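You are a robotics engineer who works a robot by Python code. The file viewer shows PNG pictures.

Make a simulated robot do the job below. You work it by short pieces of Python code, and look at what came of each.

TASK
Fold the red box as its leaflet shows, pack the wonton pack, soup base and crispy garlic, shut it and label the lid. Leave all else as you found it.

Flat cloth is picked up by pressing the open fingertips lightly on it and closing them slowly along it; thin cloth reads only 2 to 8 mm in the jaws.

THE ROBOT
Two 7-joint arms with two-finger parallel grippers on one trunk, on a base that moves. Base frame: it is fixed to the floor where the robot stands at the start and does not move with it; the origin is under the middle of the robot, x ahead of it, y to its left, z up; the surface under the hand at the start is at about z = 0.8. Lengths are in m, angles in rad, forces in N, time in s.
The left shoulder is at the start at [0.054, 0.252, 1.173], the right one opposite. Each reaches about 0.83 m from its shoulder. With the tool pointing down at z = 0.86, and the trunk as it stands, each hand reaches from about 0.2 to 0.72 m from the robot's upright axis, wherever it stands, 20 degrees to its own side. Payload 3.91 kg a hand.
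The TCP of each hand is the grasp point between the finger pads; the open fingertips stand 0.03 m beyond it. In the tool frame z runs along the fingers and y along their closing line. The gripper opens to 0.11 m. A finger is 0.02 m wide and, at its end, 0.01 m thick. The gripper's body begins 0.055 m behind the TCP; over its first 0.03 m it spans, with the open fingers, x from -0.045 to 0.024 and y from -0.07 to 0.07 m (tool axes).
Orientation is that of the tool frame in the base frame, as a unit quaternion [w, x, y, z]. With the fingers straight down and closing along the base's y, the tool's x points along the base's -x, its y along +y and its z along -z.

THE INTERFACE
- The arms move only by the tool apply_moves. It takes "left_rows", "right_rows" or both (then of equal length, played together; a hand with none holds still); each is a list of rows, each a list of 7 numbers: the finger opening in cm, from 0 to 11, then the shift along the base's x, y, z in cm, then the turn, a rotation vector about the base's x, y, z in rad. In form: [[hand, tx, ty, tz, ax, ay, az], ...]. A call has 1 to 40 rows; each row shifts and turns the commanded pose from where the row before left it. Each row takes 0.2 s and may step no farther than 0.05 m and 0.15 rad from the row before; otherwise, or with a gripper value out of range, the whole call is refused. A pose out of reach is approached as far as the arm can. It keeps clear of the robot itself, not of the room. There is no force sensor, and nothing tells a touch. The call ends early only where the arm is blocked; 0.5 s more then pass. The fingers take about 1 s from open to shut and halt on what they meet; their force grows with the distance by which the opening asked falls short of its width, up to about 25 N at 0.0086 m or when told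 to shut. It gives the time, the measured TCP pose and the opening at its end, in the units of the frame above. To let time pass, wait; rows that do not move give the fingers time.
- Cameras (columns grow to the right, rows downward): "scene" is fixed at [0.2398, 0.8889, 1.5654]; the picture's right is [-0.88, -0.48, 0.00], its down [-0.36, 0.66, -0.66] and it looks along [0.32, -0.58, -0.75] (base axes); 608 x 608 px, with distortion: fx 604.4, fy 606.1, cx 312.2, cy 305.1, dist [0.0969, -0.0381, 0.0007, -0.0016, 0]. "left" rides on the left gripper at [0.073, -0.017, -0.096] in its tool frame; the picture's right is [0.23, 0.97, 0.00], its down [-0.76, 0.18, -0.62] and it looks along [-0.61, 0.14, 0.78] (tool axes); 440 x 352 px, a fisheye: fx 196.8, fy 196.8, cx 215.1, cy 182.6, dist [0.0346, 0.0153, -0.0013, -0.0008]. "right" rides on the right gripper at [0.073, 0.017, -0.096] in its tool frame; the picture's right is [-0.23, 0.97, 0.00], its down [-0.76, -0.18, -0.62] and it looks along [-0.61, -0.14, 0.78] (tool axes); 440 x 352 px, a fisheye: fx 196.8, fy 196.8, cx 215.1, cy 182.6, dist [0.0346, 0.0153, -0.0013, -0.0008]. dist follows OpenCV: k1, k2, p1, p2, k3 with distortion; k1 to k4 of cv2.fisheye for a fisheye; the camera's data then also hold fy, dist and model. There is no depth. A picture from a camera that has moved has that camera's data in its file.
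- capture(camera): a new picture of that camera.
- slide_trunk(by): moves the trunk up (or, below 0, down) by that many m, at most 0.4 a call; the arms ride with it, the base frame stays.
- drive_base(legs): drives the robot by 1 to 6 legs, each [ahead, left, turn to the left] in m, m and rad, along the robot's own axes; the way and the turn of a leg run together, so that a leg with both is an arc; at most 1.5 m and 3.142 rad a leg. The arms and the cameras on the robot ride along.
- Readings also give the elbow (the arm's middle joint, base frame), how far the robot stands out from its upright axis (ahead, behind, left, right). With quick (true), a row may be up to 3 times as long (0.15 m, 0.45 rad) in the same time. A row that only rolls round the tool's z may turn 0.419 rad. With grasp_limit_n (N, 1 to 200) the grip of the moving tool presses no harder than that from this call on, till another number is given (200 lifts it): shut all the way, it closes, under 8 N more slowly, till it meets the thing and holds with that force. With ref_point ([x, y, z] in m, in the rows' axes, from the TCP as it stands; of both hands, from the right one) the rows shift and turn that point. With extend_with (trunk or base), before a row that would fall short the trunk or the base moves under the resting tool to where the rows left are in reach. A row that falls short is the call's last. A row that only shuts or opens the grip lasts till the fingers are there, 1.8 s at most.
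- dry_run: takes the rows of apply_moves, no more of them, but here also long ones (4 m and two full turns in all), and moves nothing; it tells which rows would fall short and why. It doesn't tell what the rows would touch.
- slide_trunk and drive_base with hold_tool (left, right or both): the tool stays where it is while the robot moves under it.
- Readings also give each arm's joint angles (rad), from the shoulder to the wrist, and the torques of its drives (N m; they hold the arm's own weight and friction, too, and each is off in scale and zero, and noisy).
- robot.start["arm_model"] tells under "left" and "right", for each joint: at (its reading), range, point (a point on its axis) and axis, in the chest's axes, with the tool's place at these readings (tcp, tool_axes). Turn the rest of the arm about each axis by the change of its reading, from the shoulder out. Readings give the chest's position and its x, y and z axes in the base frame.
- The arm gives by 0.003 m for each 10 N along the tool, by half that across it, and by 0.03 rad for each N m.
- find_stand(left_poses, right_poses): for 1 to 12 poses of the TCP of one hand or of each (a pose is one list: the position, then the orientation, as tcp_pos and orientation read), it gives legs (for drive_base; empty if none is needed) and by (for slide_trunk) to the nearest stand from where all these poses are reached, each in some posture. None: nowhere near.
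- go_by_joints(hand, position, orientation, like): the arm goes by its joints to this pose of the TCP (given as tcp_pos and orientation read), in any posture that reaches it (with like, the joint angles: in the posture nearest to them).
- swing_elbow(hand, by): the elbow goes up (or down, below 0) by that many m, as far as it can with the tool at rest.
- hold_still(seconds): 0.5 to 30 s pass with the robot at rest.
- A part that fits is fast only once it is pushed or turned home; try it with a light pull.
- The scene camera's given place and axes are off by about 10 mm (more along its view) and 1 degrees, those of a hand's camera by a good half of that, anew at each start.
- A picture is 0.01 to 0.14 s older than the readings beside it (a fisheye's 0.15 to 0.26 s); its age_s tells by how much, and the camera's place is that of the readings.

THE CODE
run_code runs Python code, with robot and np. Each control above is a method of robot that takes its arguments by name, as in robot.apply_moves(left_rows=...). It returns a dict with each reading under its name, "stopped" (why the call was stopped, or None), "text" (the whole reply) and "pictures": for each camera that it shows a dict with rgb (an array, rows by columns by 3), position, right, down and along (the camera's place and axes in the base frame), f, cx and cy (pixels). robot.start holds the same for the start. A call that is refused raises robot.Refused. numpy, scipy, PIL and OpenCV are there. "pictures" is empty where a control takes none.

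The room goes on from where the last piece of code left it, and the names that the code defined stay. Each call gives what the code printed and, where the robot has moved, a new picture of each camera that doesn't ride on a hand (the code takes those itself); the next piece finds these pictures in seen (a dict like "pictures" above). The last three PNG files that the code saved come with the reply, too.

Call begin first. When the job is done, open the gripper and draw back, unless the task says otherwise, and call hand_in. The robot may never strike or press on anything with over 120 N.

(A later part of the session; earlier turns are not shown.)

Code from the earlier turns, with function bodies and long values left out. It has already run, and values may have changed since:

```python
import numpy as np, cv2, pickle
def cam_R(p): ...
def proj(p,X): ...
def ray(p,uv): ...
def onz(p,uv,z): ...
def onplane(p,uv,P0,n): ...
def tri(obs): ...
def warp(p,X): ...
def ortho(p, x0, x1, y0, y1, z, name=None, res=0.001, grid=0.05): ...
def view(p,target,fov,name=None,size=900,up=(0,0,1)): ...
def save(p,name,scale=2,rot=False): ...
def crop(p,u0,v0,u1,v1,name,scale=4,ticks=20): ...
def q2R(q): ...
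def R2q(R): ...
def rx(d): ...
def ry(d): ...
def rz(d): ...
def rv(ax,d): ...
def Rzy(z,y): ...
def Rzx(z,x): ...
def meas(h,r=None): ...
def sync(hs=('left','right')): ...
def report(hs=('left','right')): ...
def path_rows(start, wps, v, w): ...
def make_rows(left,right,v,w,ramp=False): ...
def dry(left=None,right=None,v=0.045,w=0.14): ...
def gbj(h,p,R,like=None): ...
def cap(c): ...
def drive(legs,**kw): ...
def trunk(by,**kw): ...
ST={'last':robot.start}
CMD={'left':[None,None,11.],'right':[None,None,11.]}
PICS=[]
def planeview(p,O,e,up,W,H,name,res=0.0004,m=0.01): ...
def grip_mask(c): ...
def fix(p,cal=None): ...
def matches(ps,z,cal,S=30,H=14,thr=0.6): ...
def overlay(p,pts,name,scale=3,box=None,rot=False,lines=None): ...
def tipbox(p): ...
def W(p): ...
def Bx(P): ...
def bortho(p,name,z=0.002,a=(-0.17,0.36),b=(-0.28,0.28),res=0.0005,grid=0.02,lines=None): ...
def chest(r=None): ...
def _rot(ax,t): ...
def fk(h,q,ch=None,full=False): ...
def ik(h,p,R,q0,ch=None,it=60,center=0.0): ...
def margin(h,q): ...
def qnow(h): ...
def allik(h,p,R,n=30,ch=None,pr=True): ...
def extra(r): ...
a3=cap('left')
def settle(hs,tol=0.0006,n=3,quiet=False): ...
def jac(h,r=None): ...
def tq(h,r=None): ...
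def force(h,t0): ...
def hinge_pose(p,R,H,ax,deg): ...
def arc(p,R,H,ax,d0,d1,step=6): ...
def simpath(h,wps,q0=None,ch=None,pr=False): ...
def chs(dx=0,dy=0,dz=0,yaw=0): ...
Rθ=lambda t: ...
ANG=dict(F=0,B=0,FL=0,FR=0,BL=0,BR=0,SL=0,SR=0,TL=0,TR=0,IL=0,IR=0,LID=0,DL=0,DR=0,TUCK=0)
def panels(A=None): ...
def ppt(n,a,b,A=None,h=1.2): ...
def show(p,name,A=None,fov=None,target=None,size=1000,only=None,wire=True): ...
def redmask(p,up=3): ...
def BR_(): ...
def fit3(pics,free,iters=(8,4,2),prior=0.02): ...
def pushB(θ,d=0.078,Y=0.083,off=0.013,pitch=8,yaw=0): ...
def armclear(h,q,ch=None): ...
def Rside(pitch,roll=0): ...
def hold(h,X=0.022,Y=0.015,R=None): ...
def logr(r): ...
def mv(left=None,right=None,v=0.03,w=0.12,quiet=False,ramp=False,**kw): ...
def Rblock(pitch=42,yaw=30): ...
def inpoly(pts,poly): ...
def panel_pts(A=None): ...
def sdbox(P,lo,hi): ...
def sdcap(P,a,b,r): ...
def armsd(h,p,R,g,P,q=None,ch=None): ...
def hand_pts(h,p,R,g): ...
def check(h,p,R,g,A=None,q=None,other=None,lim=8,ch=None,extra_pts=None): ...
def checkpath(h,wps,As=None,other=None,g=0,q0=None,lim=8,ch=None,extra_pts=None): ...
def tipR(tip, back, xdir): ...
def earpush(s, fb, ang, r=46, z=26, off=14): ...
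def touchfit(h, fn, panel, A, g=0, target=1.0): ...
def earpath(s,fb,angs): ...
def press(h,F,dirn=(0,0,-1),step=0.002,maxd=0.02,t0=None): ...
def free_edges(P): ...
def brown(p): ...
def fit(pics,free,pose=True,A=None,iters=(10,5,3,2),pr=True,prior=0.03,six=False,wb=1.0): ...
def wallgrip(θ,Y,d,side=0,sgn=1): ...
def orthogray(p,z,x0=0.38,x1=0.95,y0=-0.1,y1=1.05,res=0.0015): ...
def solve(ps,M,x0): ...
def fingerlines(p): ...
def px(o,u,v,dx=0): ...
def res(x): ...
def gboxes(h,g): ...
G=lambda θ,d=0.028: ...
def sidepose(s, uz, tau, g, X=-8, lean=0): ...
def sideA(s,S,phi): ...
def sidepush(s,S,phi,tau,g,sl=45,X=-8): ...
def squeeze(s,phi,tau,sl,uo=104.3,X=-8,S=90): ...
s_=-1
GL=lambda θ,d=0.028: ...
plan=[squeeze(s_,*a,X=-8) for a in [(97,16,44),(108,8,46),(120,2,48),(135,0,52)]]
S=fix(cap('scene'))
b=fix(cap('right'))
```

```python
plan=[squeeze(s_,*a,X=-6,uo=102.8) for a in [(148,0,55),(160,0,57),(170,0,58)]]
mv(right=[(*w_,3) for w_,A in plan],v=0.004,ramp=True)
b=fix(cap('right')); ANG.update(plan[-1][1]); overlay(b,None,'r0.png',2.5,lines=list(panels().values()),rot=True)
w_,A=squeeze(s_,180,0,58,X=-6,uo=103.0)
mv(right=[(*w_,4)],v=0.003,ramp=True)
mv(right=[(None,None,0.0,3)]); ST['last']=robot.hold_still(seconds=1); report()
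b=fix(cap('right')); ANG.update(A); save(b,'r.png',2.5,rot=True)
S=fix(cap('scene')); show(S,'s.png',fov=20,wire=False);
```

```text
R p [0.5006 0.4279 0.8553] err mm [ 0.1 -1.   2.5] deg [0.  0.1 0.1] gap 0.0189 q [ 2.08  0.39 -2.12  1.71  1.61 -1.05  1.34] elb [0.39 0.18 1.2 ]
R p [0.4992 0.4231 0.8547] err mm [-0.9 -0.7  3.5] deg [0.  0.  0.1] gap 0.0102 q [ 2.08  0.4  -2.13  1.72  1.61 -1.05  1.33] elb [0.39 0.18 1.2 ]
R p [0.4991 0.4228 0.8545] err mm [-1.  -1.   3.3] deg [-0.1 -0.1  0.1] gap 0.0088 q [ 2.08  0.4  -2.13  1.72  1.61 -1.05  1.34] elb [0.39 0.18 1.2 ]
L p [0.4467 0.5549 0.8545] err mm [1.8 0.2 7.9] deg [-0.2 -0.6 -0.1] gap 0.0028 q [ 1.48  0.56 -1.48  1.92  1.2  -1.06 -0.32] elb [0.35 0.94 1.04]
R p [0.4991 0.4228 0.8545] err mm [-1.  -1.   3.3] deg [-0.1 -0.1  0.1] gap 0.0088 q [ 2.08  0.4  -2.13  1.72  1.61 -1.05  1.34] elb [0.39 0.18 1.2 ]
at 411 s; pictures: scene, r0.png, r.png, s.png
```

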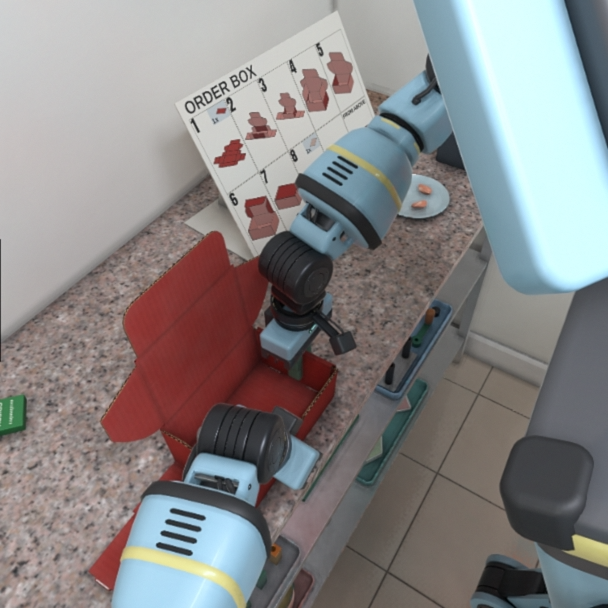

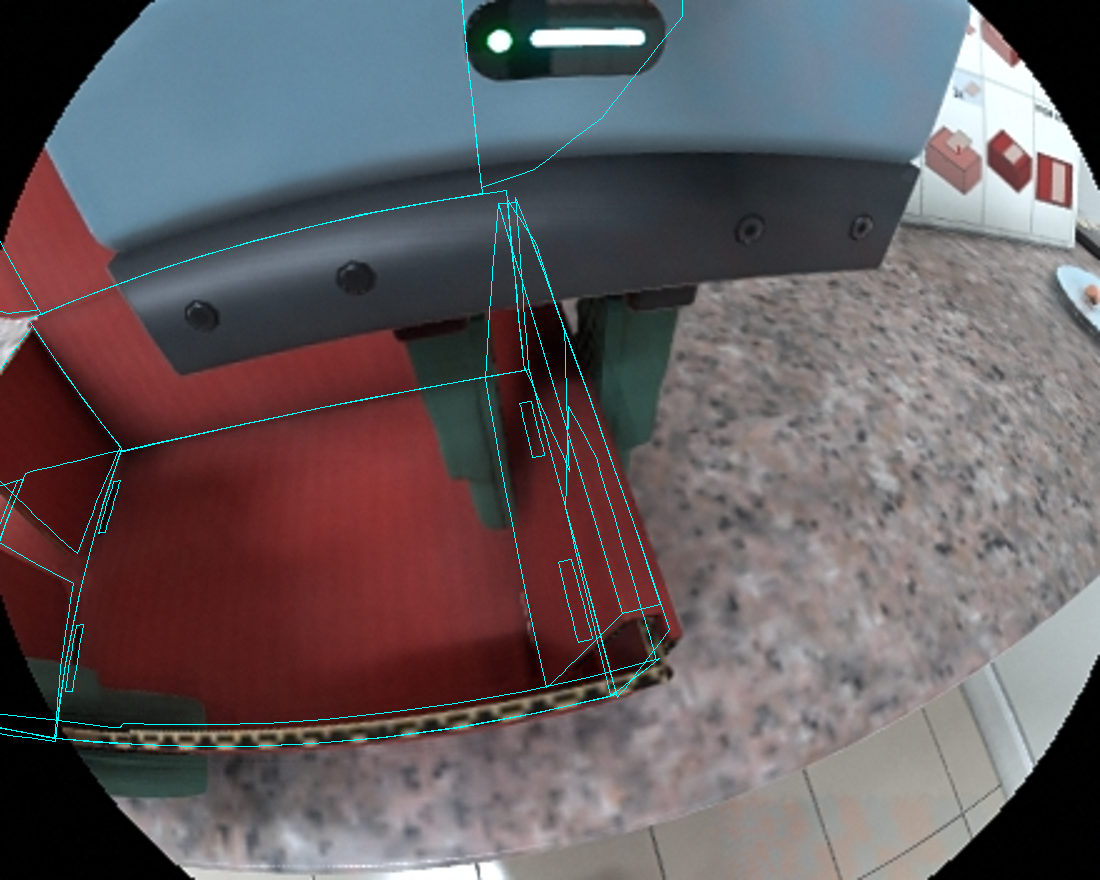

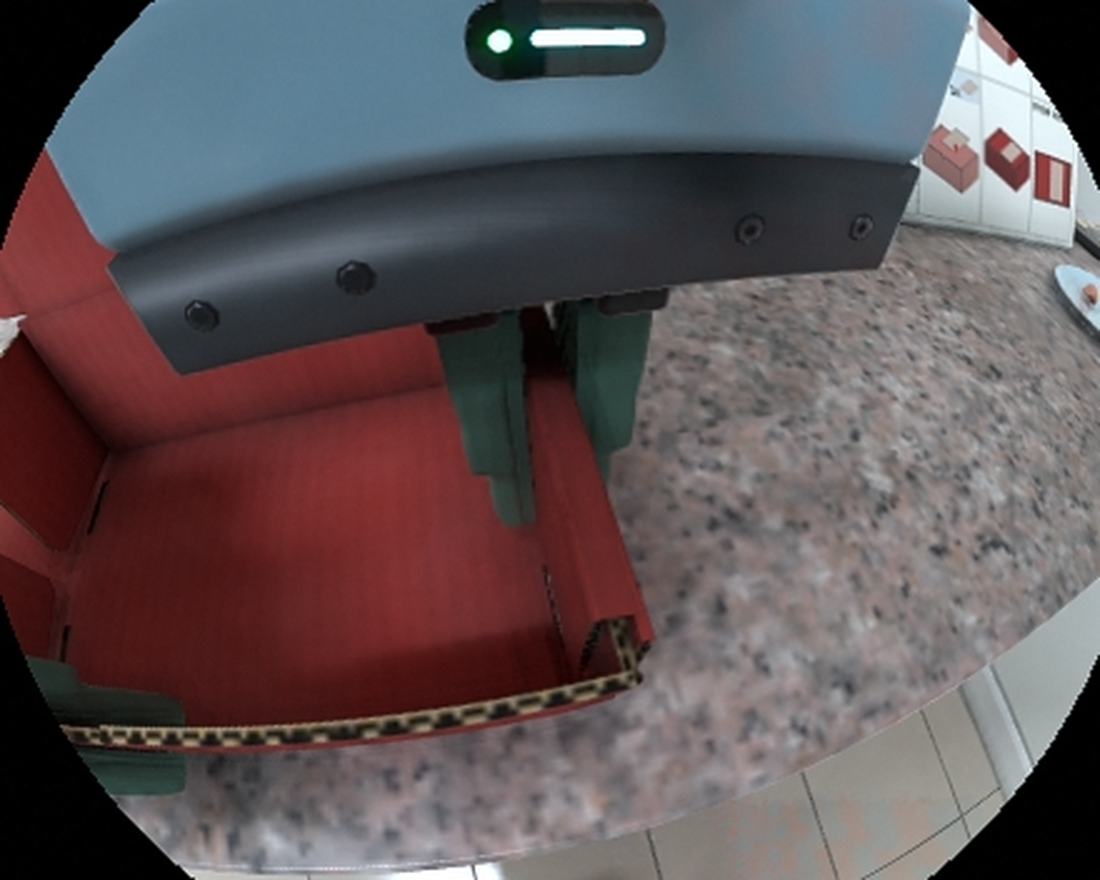

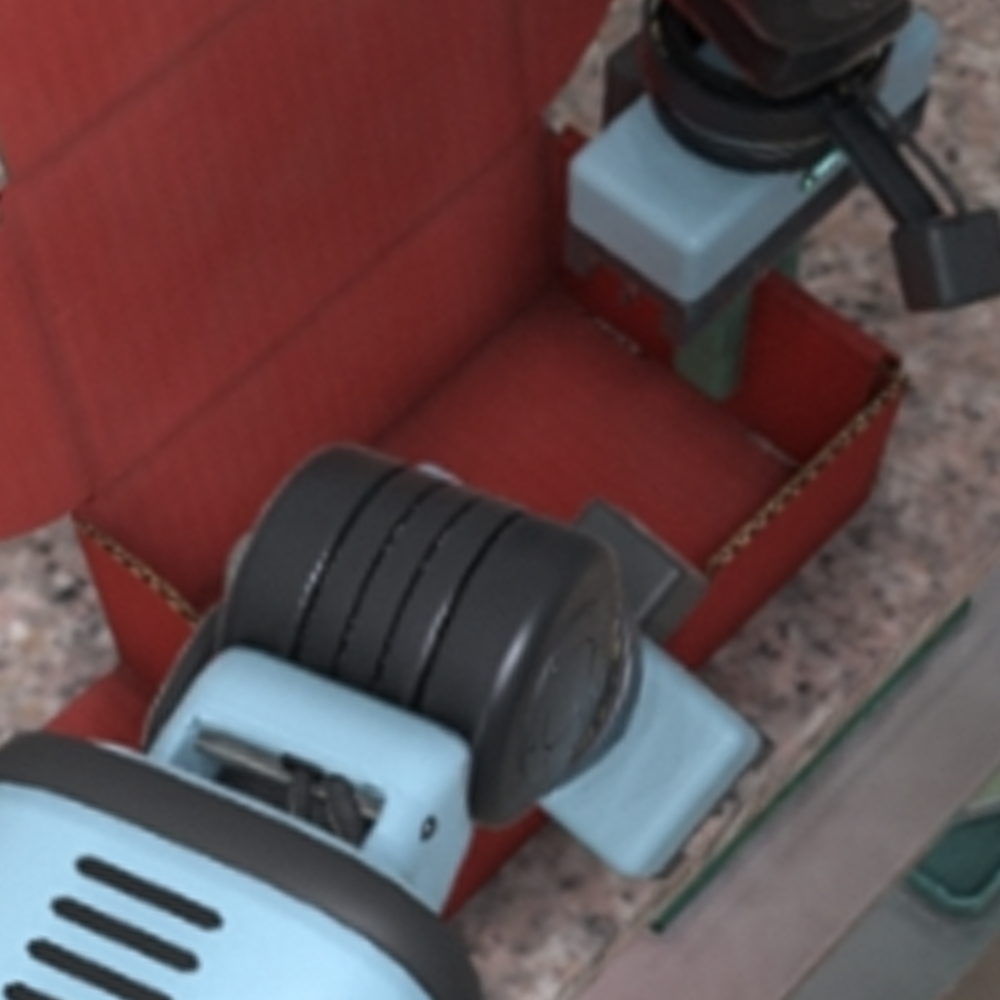

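```python
mv(right=[(CMD['right'][0]+[0,0,0.002],None,1.2)]); mv(right=[(None,None,3.2,6)],ramp=True); ST['last']=robot.hold_still(seconds=1); report(['right'])
b=fix(cap('right')); save(b,'r.png',2.5,rot=True)
S=fix(cap('scene')); show(S,'s.png',fov=14,wire=False,target=W([0,-0.08,0.03]));
```

```text
R p [0.4999 0.4221 0.8533] err mm [-0.2 -1.7  0.1] deg [-0.1 -0.2  0.1] gap 0.0122 q [ 2.08  0.4  -2.13  1.72  1.6  -1.05  1.34] elb [0.39 0.17 1.2 ]
R p [0.4997 0.4216 0.8544] err mm [-0.4 -2.2  1.2] deg [ 0.2 -0.1  0.2] gap 0.0320 q [ 2.08  0.41 -2.12  1.72  1.6  -1.05  1.33] elb [0.39 0.17 1.2 ]
R p [0.4999 0.4215 0.8546] err mm [-0.2 -2.3  1.4] deg [ 0.2 -0.1  0.2] gap 0.0319 q [ 2.08  0.41 -2.12  1.72  1.61 -1.05  1.33] elb [0.39 0.17 1.2 ]
at 415 s; pictures: scene, r.png, s.png
```

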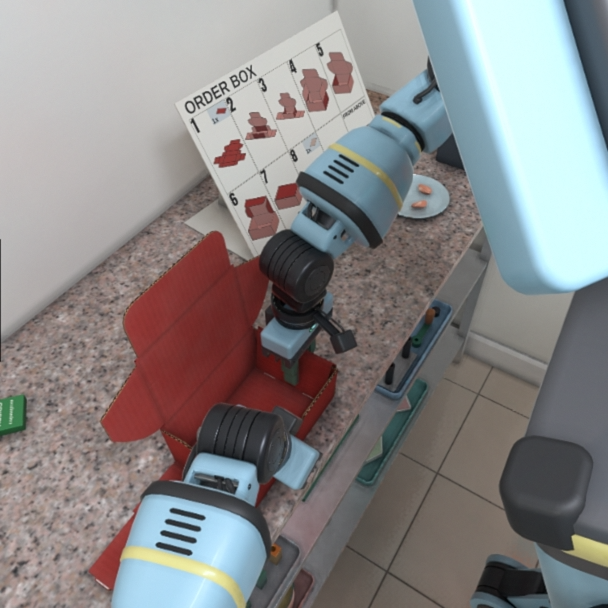

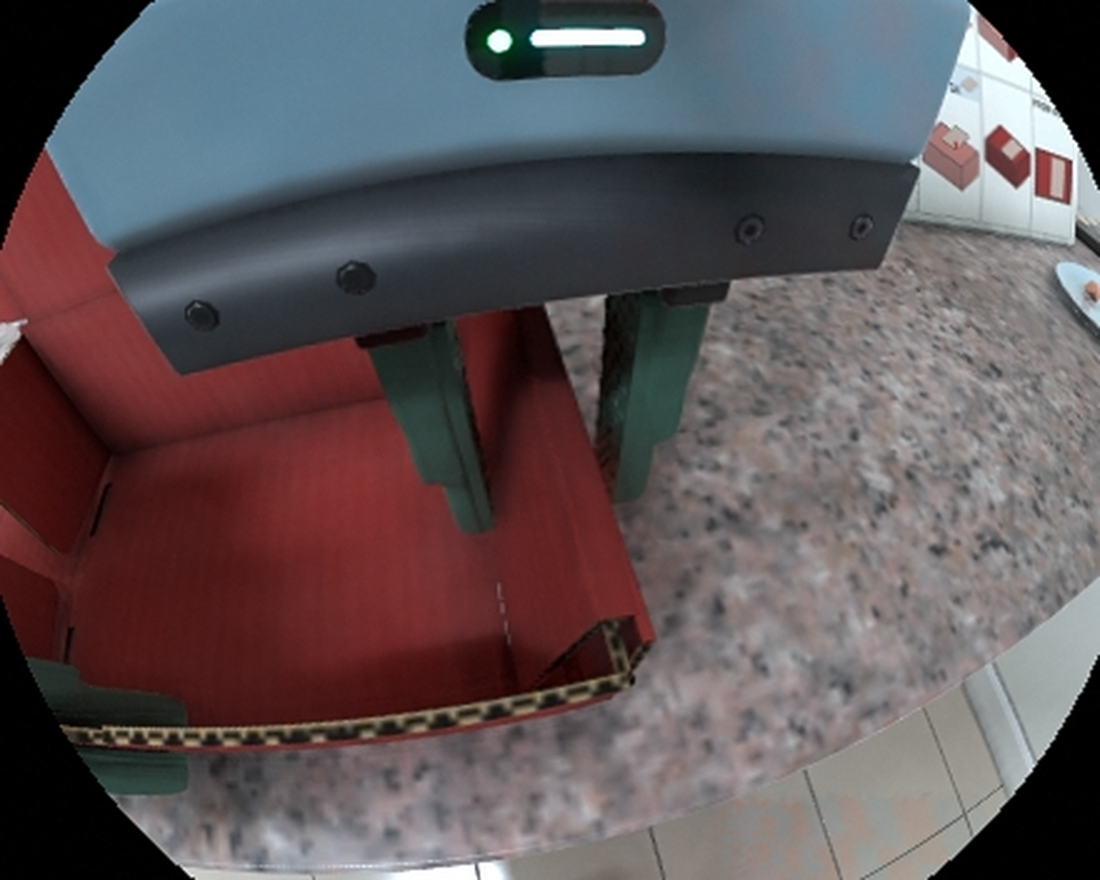

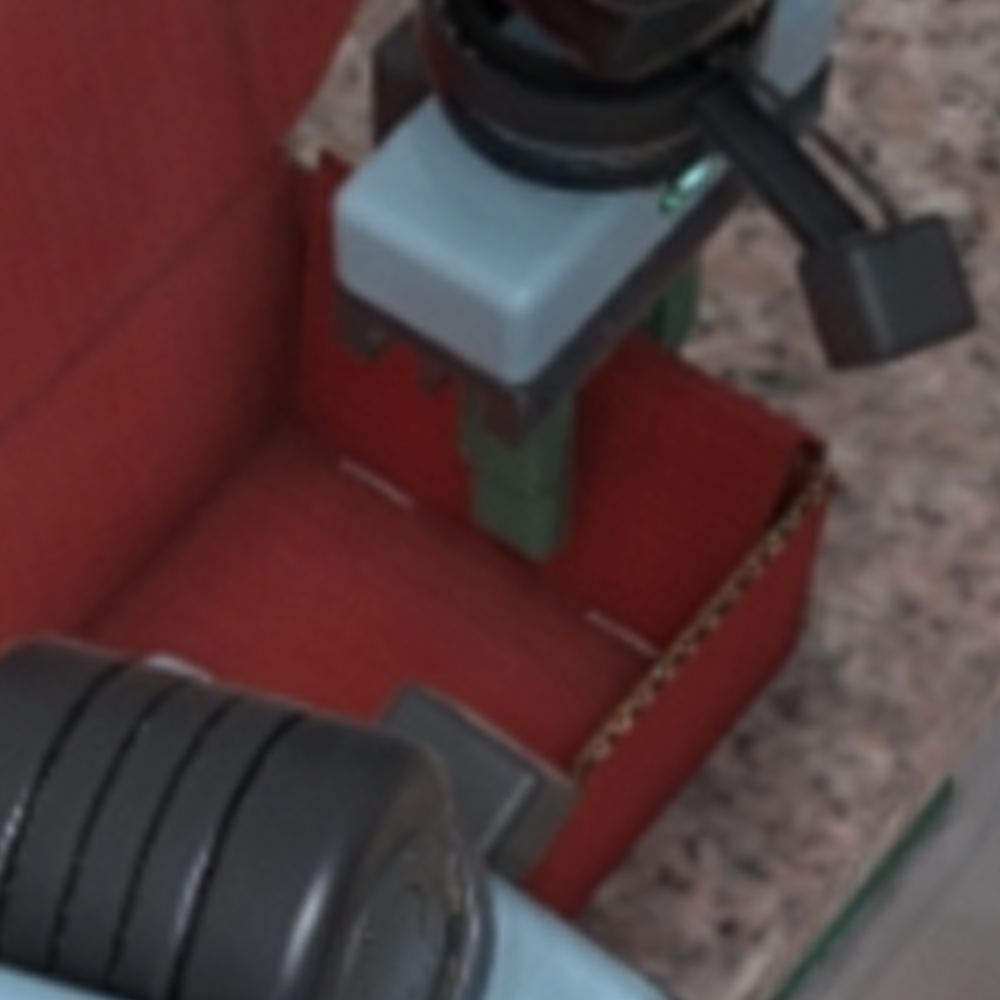

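```python
bq=fix([p for p in PICS if p['cam']=='right'][-2]); Sq=fix([p for p in PICS if p['cam']=='scene'][-2])
print(bq['gap'])
A=sideA(-1,90,180)
v1=show(bq,'c.png',A,fov=30,target=W([-0.035,-0.095,0.0]),only=['slotR21','slotR-21'])
v2=show(Sq,'c2.png',A,fov=7,target=W([0,-0.095,0.01]),only=['slotR21','slotR-21'])
show(bq,'c3.png',A,fov=40,target=W([-0.055,-0.098,0.075]),wire=False);
```

```text
0.0088
at 415 s; pictures: c.png, c2.png, c3.png
```

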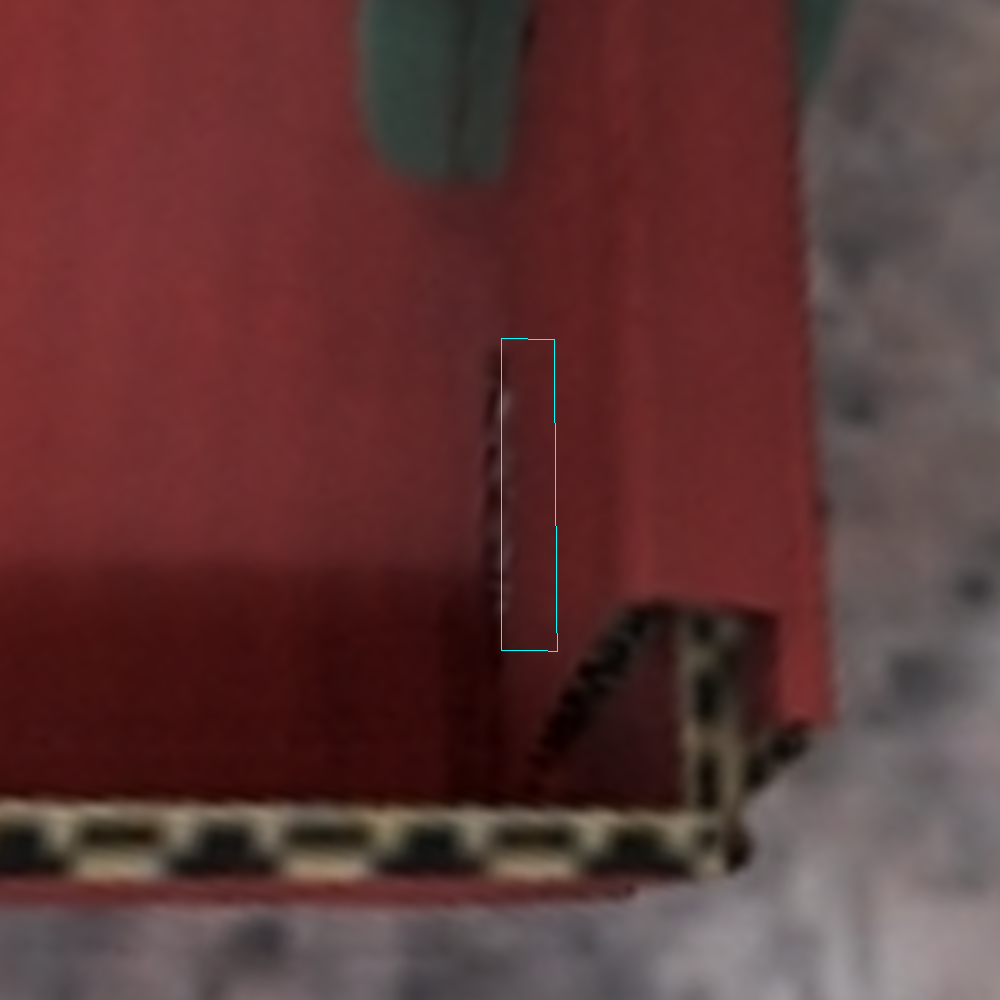

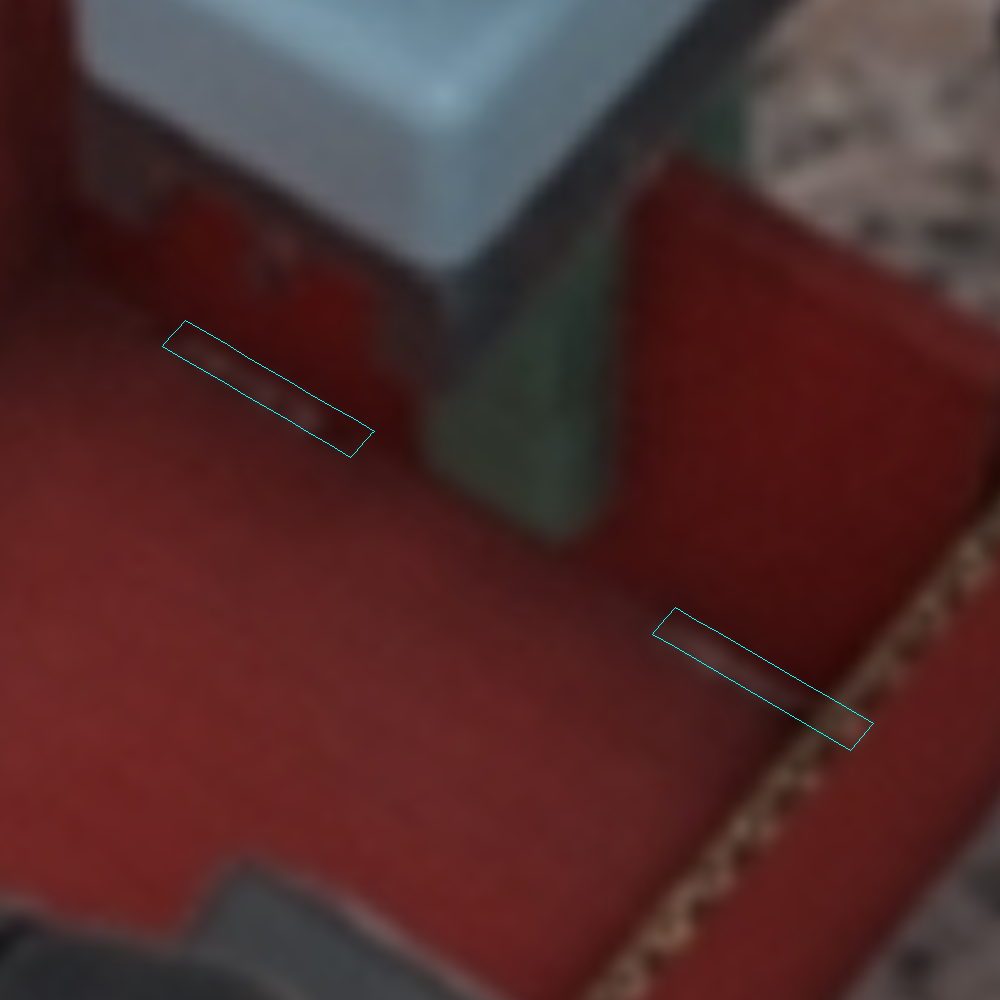

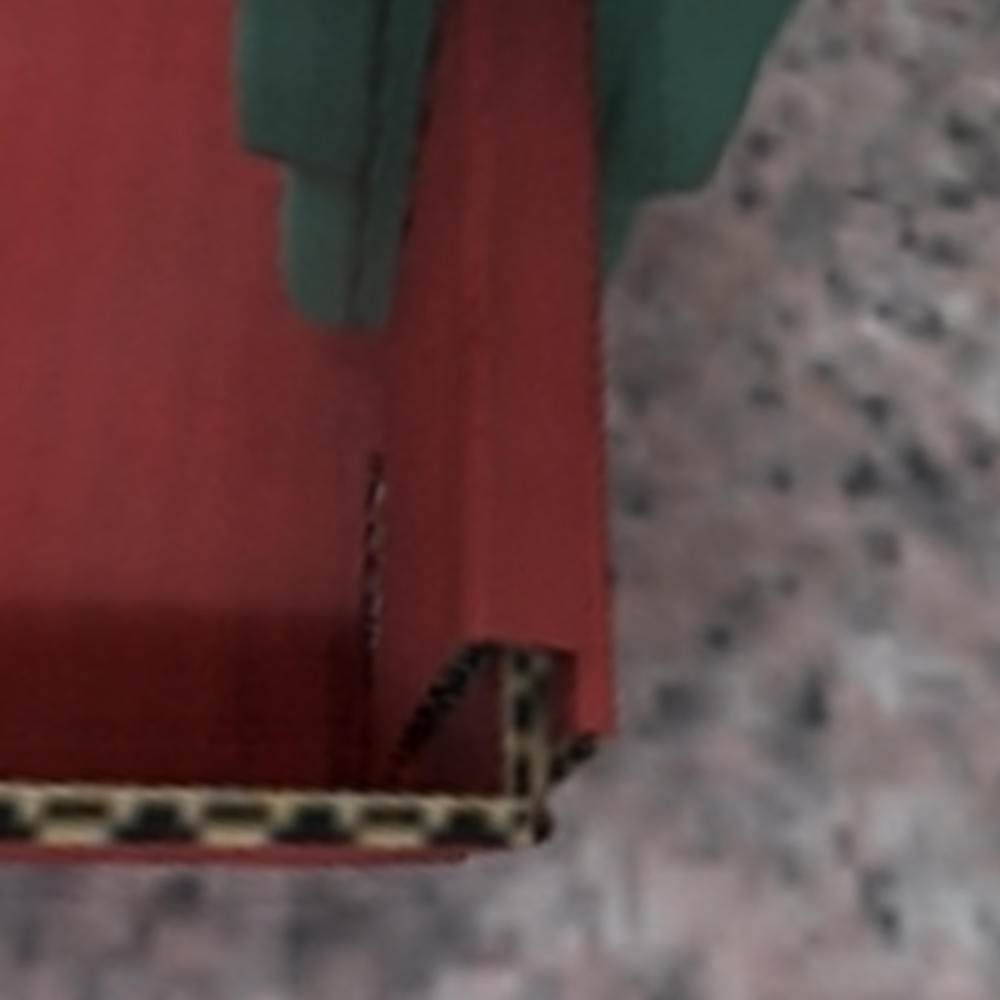

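```python
def clamp(s,tau,ztip,uc,g,X=-4):
    # centre plane passes through u=uc at z=45
    t=np.radians(tau); ut=uc-(45-ztip)*np.tan(t)
    return sidepose(s,(ut-(g*5+5)*np.cos(t),ztip+(g*5+5)*np.sin(t)),tau,g,X)
w_=clamp(-1,-7,11,99.0,3.2); print(check('right',*w_,sideA(-1,90,175),other=('left',*GL(86),0)))
mv(right=[(*w_,4)],v=0.004); settle('right')
mv(right=[(None,None,1.6,5)],ramp=True); mv(right=[(None,None,0,3)]); ST['last']=robot.hold_still(seconds=1); report(['right'])
b=fix(cap('right')); show(b,'r0.png',sideA(-1,90,180),fov=50,target=W([-0.035,-0.095,0.02]),wire=False)
mv(right=[(None,None,1.8,2)]); mv(right=[(None,None,3.6,6)],ramp=True); ST['last']=robot.hold_still(seconds=1); report(['right'])
b=fix(cap('right')); show(b,'r.png',sideA(-1,90,180),fov=50,target=W([-0.035,-0.095,0.02]),wire=False)
S=fix(cap('scene')); show(S,'s.png',fov=12,wire=False,target=W([0,-0.08,0.03]));
```

```text
['base/tip+ 7', 'IR/tip+ 3', 'table 8']
R p [0.5019 0.4206 0.8433] err mm [-0.2 -2.4  2.5] deg [-0.1  0.1  0.1] gap 0.0319 q [ 2.07  0.32 -2.15  1.66  1.6  -1.14  1.36] elb [0.4  0.2  1.19]
R p [0.5016 0.4224 0.84  ] err mm [-0.5 -0.6 -0.8] deg [-0.1  0.   0.1] gap 0.0319 q [ 2.06  0.32 -2.15  1.65  1.6  -1.14  1.36] elb [0.4  0.2  1.19]
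R p [0.5018 0.4221 0.8405] err mm [-0.3 -0.9 -0.3] deg [ 0.1 -0.1  0.1] gap 0.0169 q [ 2.06  0.32 -2.15  1.65  1.59 -1.13  1.36] elb [0.4  0.2  1.19]
R p [0.5023 0.4223 0.8408] err mm [ 0.2 -0.7  0. ] deg [ 2.6 -0.3  0.1] gap 0.0126 q [ 2.06  0.35 -2.14  1.67  1.59 -1.1   1.35] elb [0.4  0.19 1.19]
R p [0.5023 0.4223 0.8408] err mm [ 0.2 -0.7  0. ] deg [ 2.6 -0.3  0.1] gap 0.0125 q [ 2.06  0.35 -2.14  1.67  1.59 -1.1   1.35] elb [0.4  0.19 1.19]
R p [0.5017 0.4229 0.8396] err mm [-0.4 -0.1 -1.2] deg [ 0.5 -0.  -0.4] gap 0.0189 q [ 2.06  0.32 -2.15  1.65  1.59 -1.13  1.36] elb [0.4  0.2  1.19]
R p [0.5019 0.4217 0.8409] err mm [-0.2 -1.3  0.1] deg [ 0.1 -0.4 -0.1] gap 0.0363 q [ 2.06  0.32 -2.15  1.66  1.59 -1.13  1.37] elb [0.4  0.2  1.19]
R p [0.5023 0.4218 0.8406] err mm [ 0.2 -1.2 -0.2] deg [ 0.1 -0.2 -0.1] gap 0.0363 q [ 2.06  0.32 -2.15  1.65  1.59 -1.13  1.37] elb [0.4  0.2  1.19]
at 424 s; pictures: scene, r0.png, r.png, s.png
```

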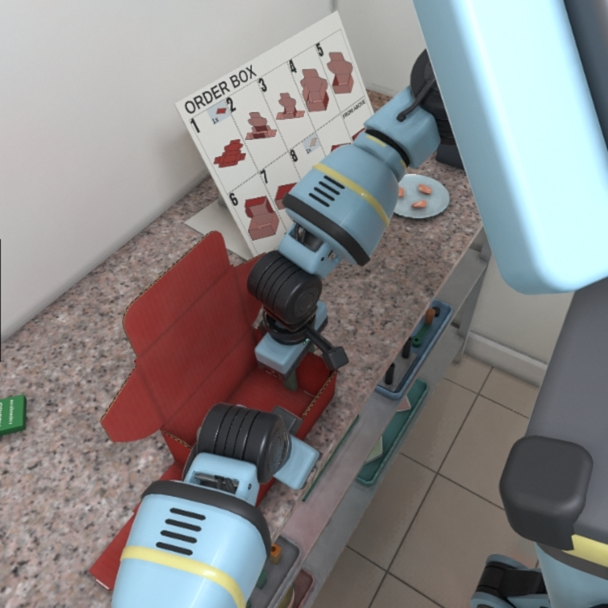

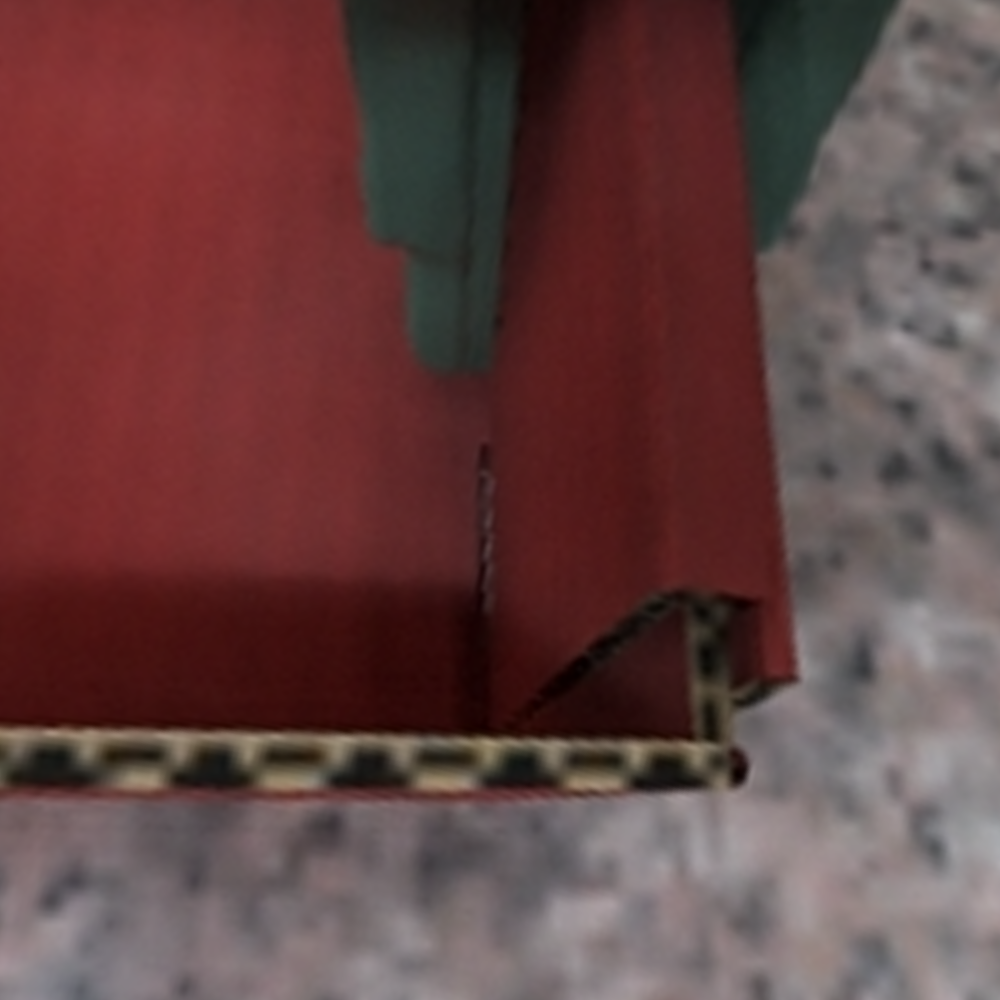

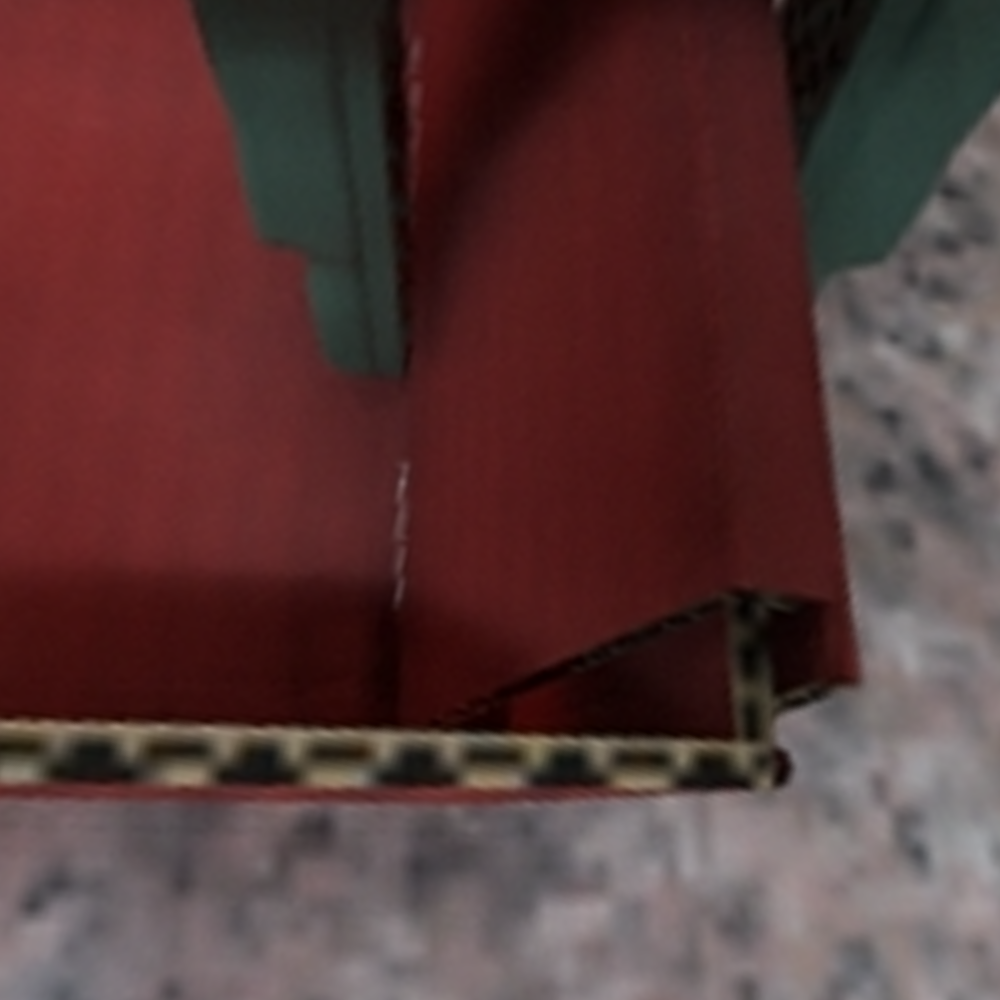

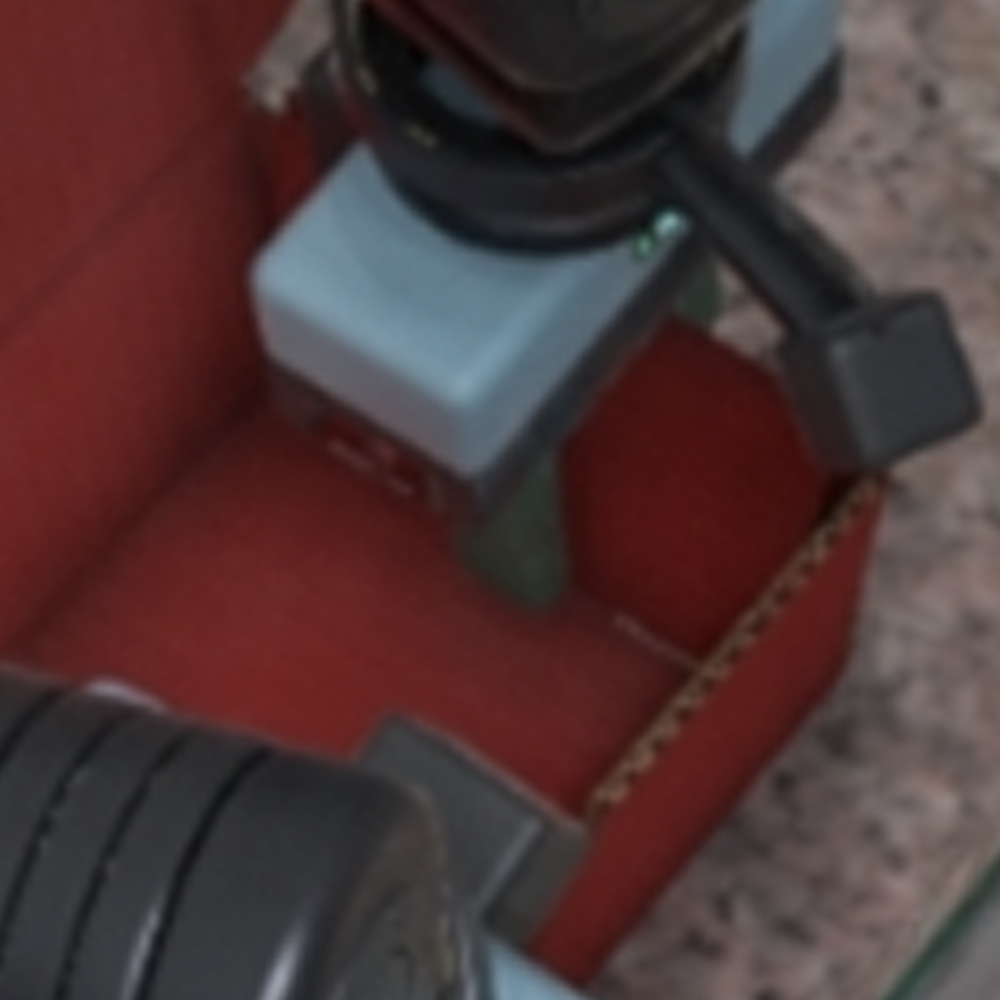

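```python
a=fix(cap('left')); print(Bx(a['position'])*1000); show(a,'l0.png',sideA(-1,90,170),fov=45,target=W([0.0,-0.095,0.03]),wire=False)
mv(right=[(None,None,1.6,5)],ramp=True); mv(right=[(None,None,0,3)])
a=fix(cap('left')); show(a,'l.png',sideA(-1,90,180),fov=45,target=W([0.0,-0.095,0.03]),wire=False)
a3f=fix(a3); show(a3f,'c.png',fov=25,target=onz(a3f,(300,107),0.802),wire=False);
```

```text
[-85.43146248 127.42101805 105.42053873]
R p [0.5022 0.4214 0.8408] err mm [ 0.1 -1.6  0. ] deg [ 0.3 -0.3 -0.1] gap 0.0166 q [ 2.06  0.33 -2.14  1.66  1.59 -1.13  1.36] elb [0.4  0.2  1.19]
R p [0.5024 0.4216 0.8411] err mm [ 0.3 -1.4  0.3] deg [ 3.1 -0.5 -0.1] gap 0.0125 q [ 2.05  0.36 -2.13  1.67  1.58 -1.1   1.35] elb [0.4  0.19 1.18]
at 427 s; pictures: scene, l0.png, l.png, c.png
```

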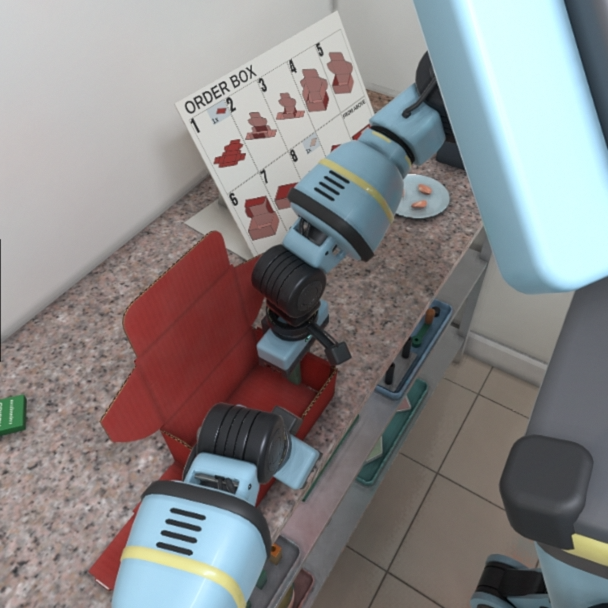

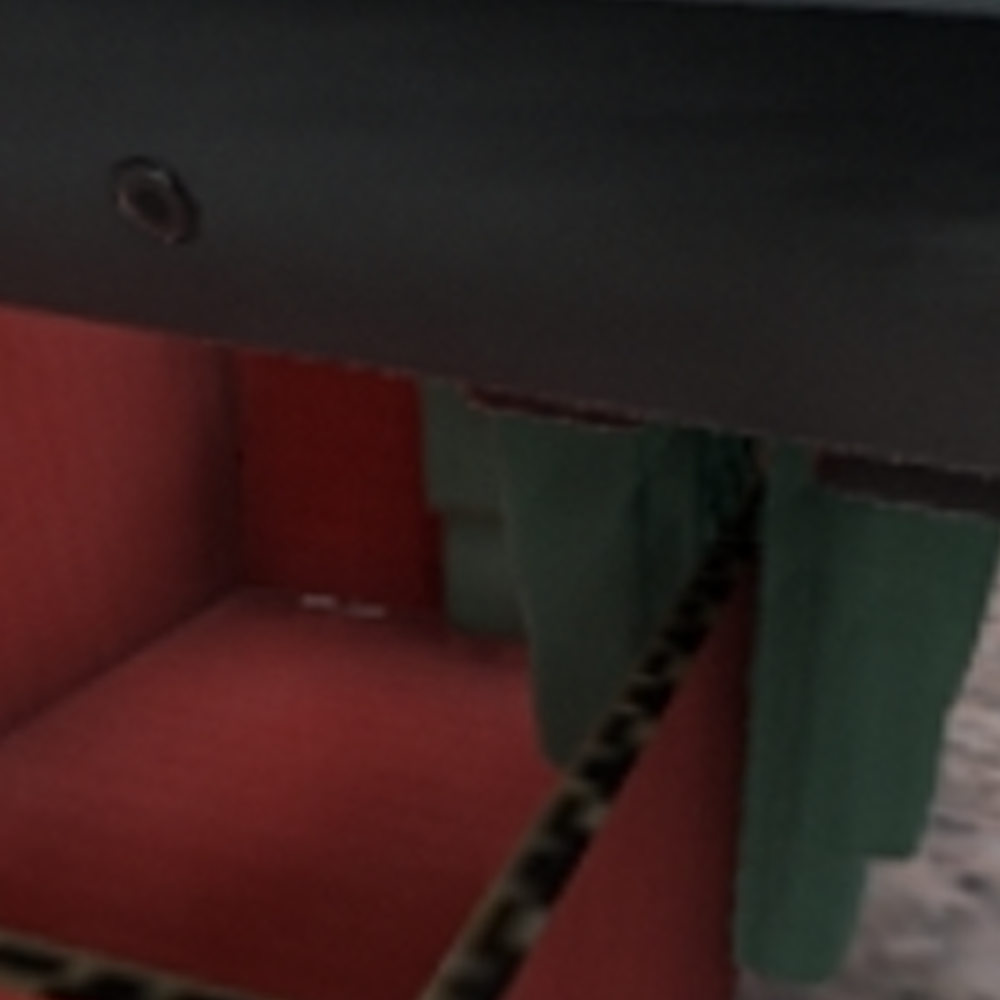

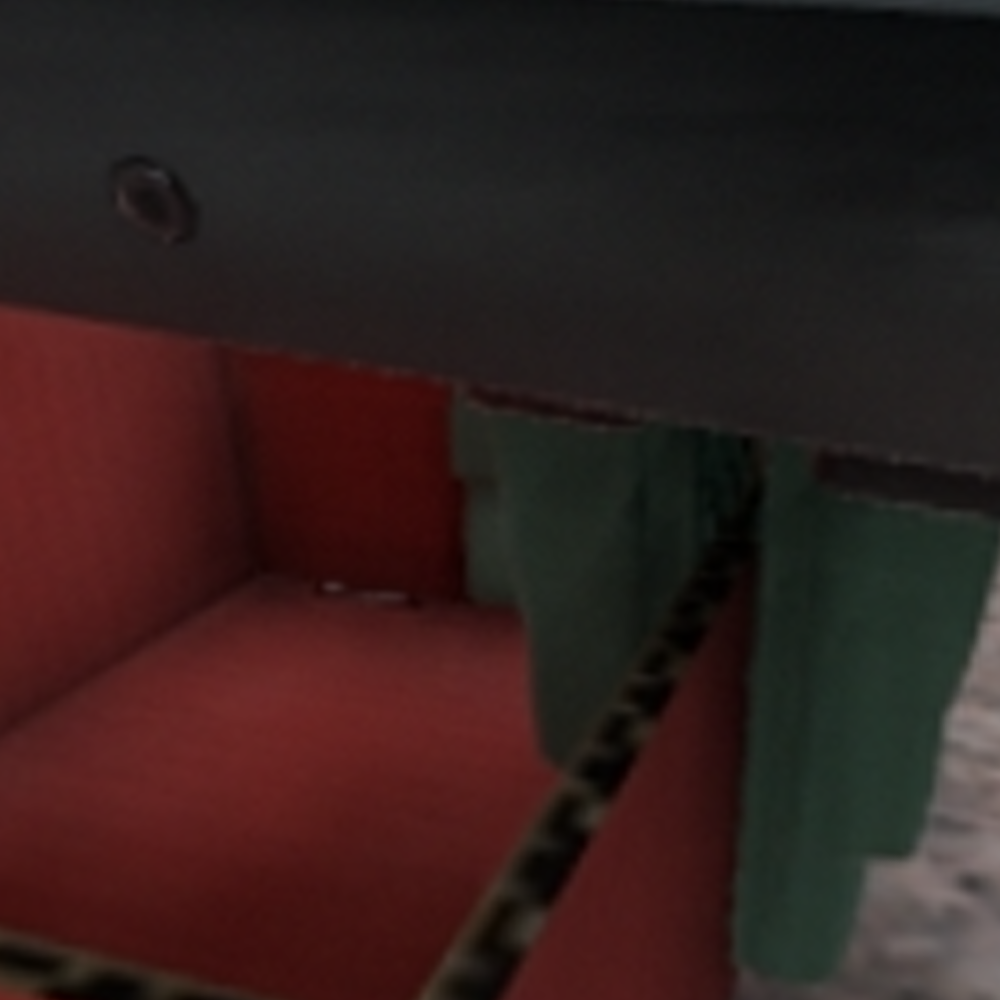

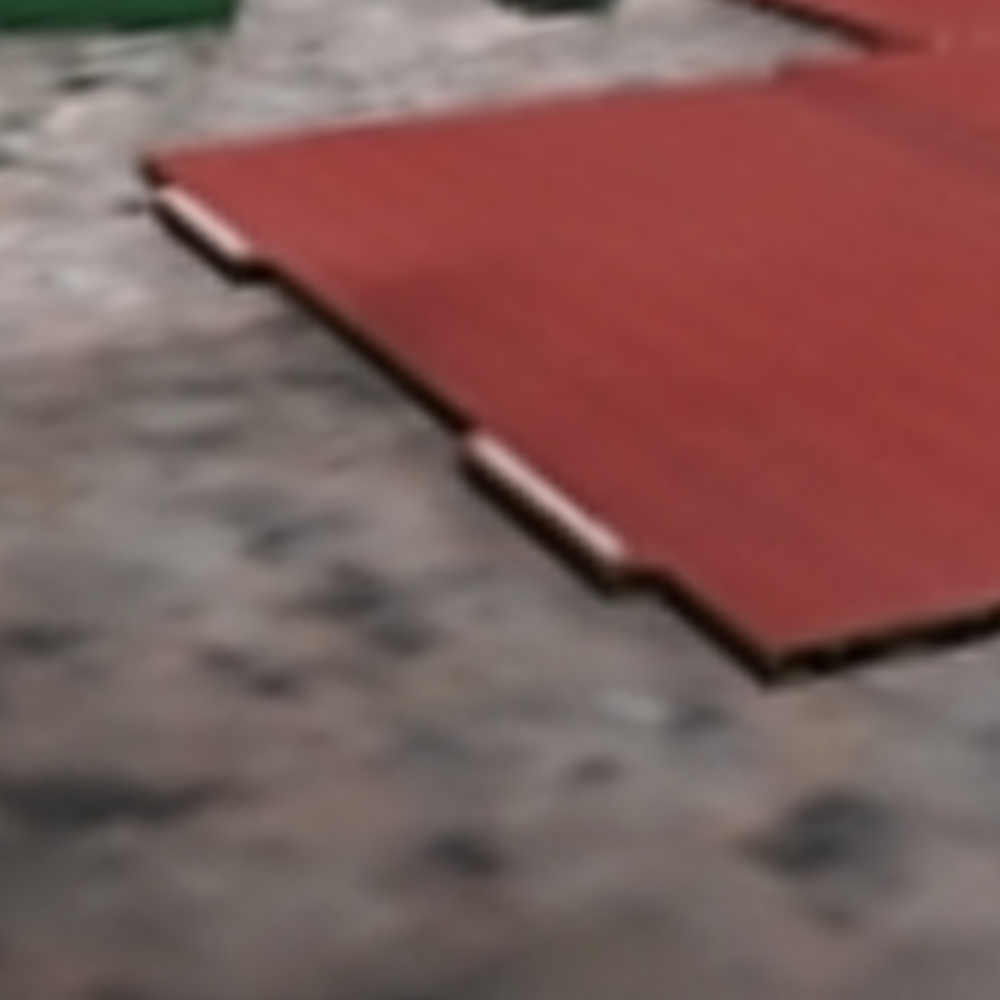

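```python
tr=tq('right'); p0_=CMD['right'][0].copy()
for k in range(4):
    mv(right=(CMD['right'][0]-[0,0,0.003],None),quiet=True); print(((meas('right')[0]-p0_)*1000).round(1),force('right',tr).round(1),ST['last']['right_finger_gap'])
a=fix(cap('left')); show(a,'l.png',sideA(-1,90,180),fov=25,target=W([0.03,-0.095,0.01]),wire=False)
b=fix(cap('right')); show(b,'r0.png',sideA(-1,90,180),fov=50,target=W([-0.035,-0.095,0.02]),wire=False)
mv(right=(p0_,None),v=0.004)
mv(right=[(None,None,1.8,2)]); mv(right=[(None,None,3.6,6)],ramp=True); ST['last']=robot.hold_still(seconds=1); report(['right'])
b=fix(cap('right')); show(b,'r.png',sideA(-1,90,180),fov=50,target=W([-0.035,-0.095,0.02]),wire=False)
```

```text
[ 0.3 -1.4  0.2] [-0.9 -0.2  5. ] 0.0121
[ 0.3 -1.4  0.2] [-1.6 -3.8 14.2] 0.0121
[ 0.4 -1.8  0.1] [-4.3 -5.5 20.5] 0.0121
[ 0.4 -1.8 -0.4] [-4.6 -6.8 25. ] 0.0121
R p [0.5018 0.4216 0.8393] err mm [-0.3 -1.4 -1.5] deg [ 3.3 -0.6 -0. ] gap 0.0121 q [ 2.07  0.35 -2.15  1.68  1.59 -1.08  1.35] elb [0.4  0.19 1.19]
R p [0.5028 0.421  0.8401] err mm [ 0.7 -2.  -0.7] deg [ 0.  -0.1  0.1] gap 0.0185 q [ 2.07  0.32 -2.16  1.65  1.6  -1.13  1.36] elb [0.4  0.2  1.19]
R p [0.5022 0.4217 0.8404] err mm [ 0.1 -1.3 -0.4] deg [ 0.3 -0.3 -0.3] gap 0.0361 q [ 2.07  0.32 -2.15  1.66  1.6  -1.13  1.37] elb [0.4  0.2  1.19]
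R p [0.5023 0.4215 0.8405] err mm [ 0.2 -1.5 -0.3] deg [ 0.3 -0.4 -0.3] gap 0.0361 q [ 2.07  0.32 -2.15  1.66  1.6  -1.13  1.37] elb [0.4  0.2  1.19]
at 433 s; pictures: scene, l.png, r0.png, r.png
```

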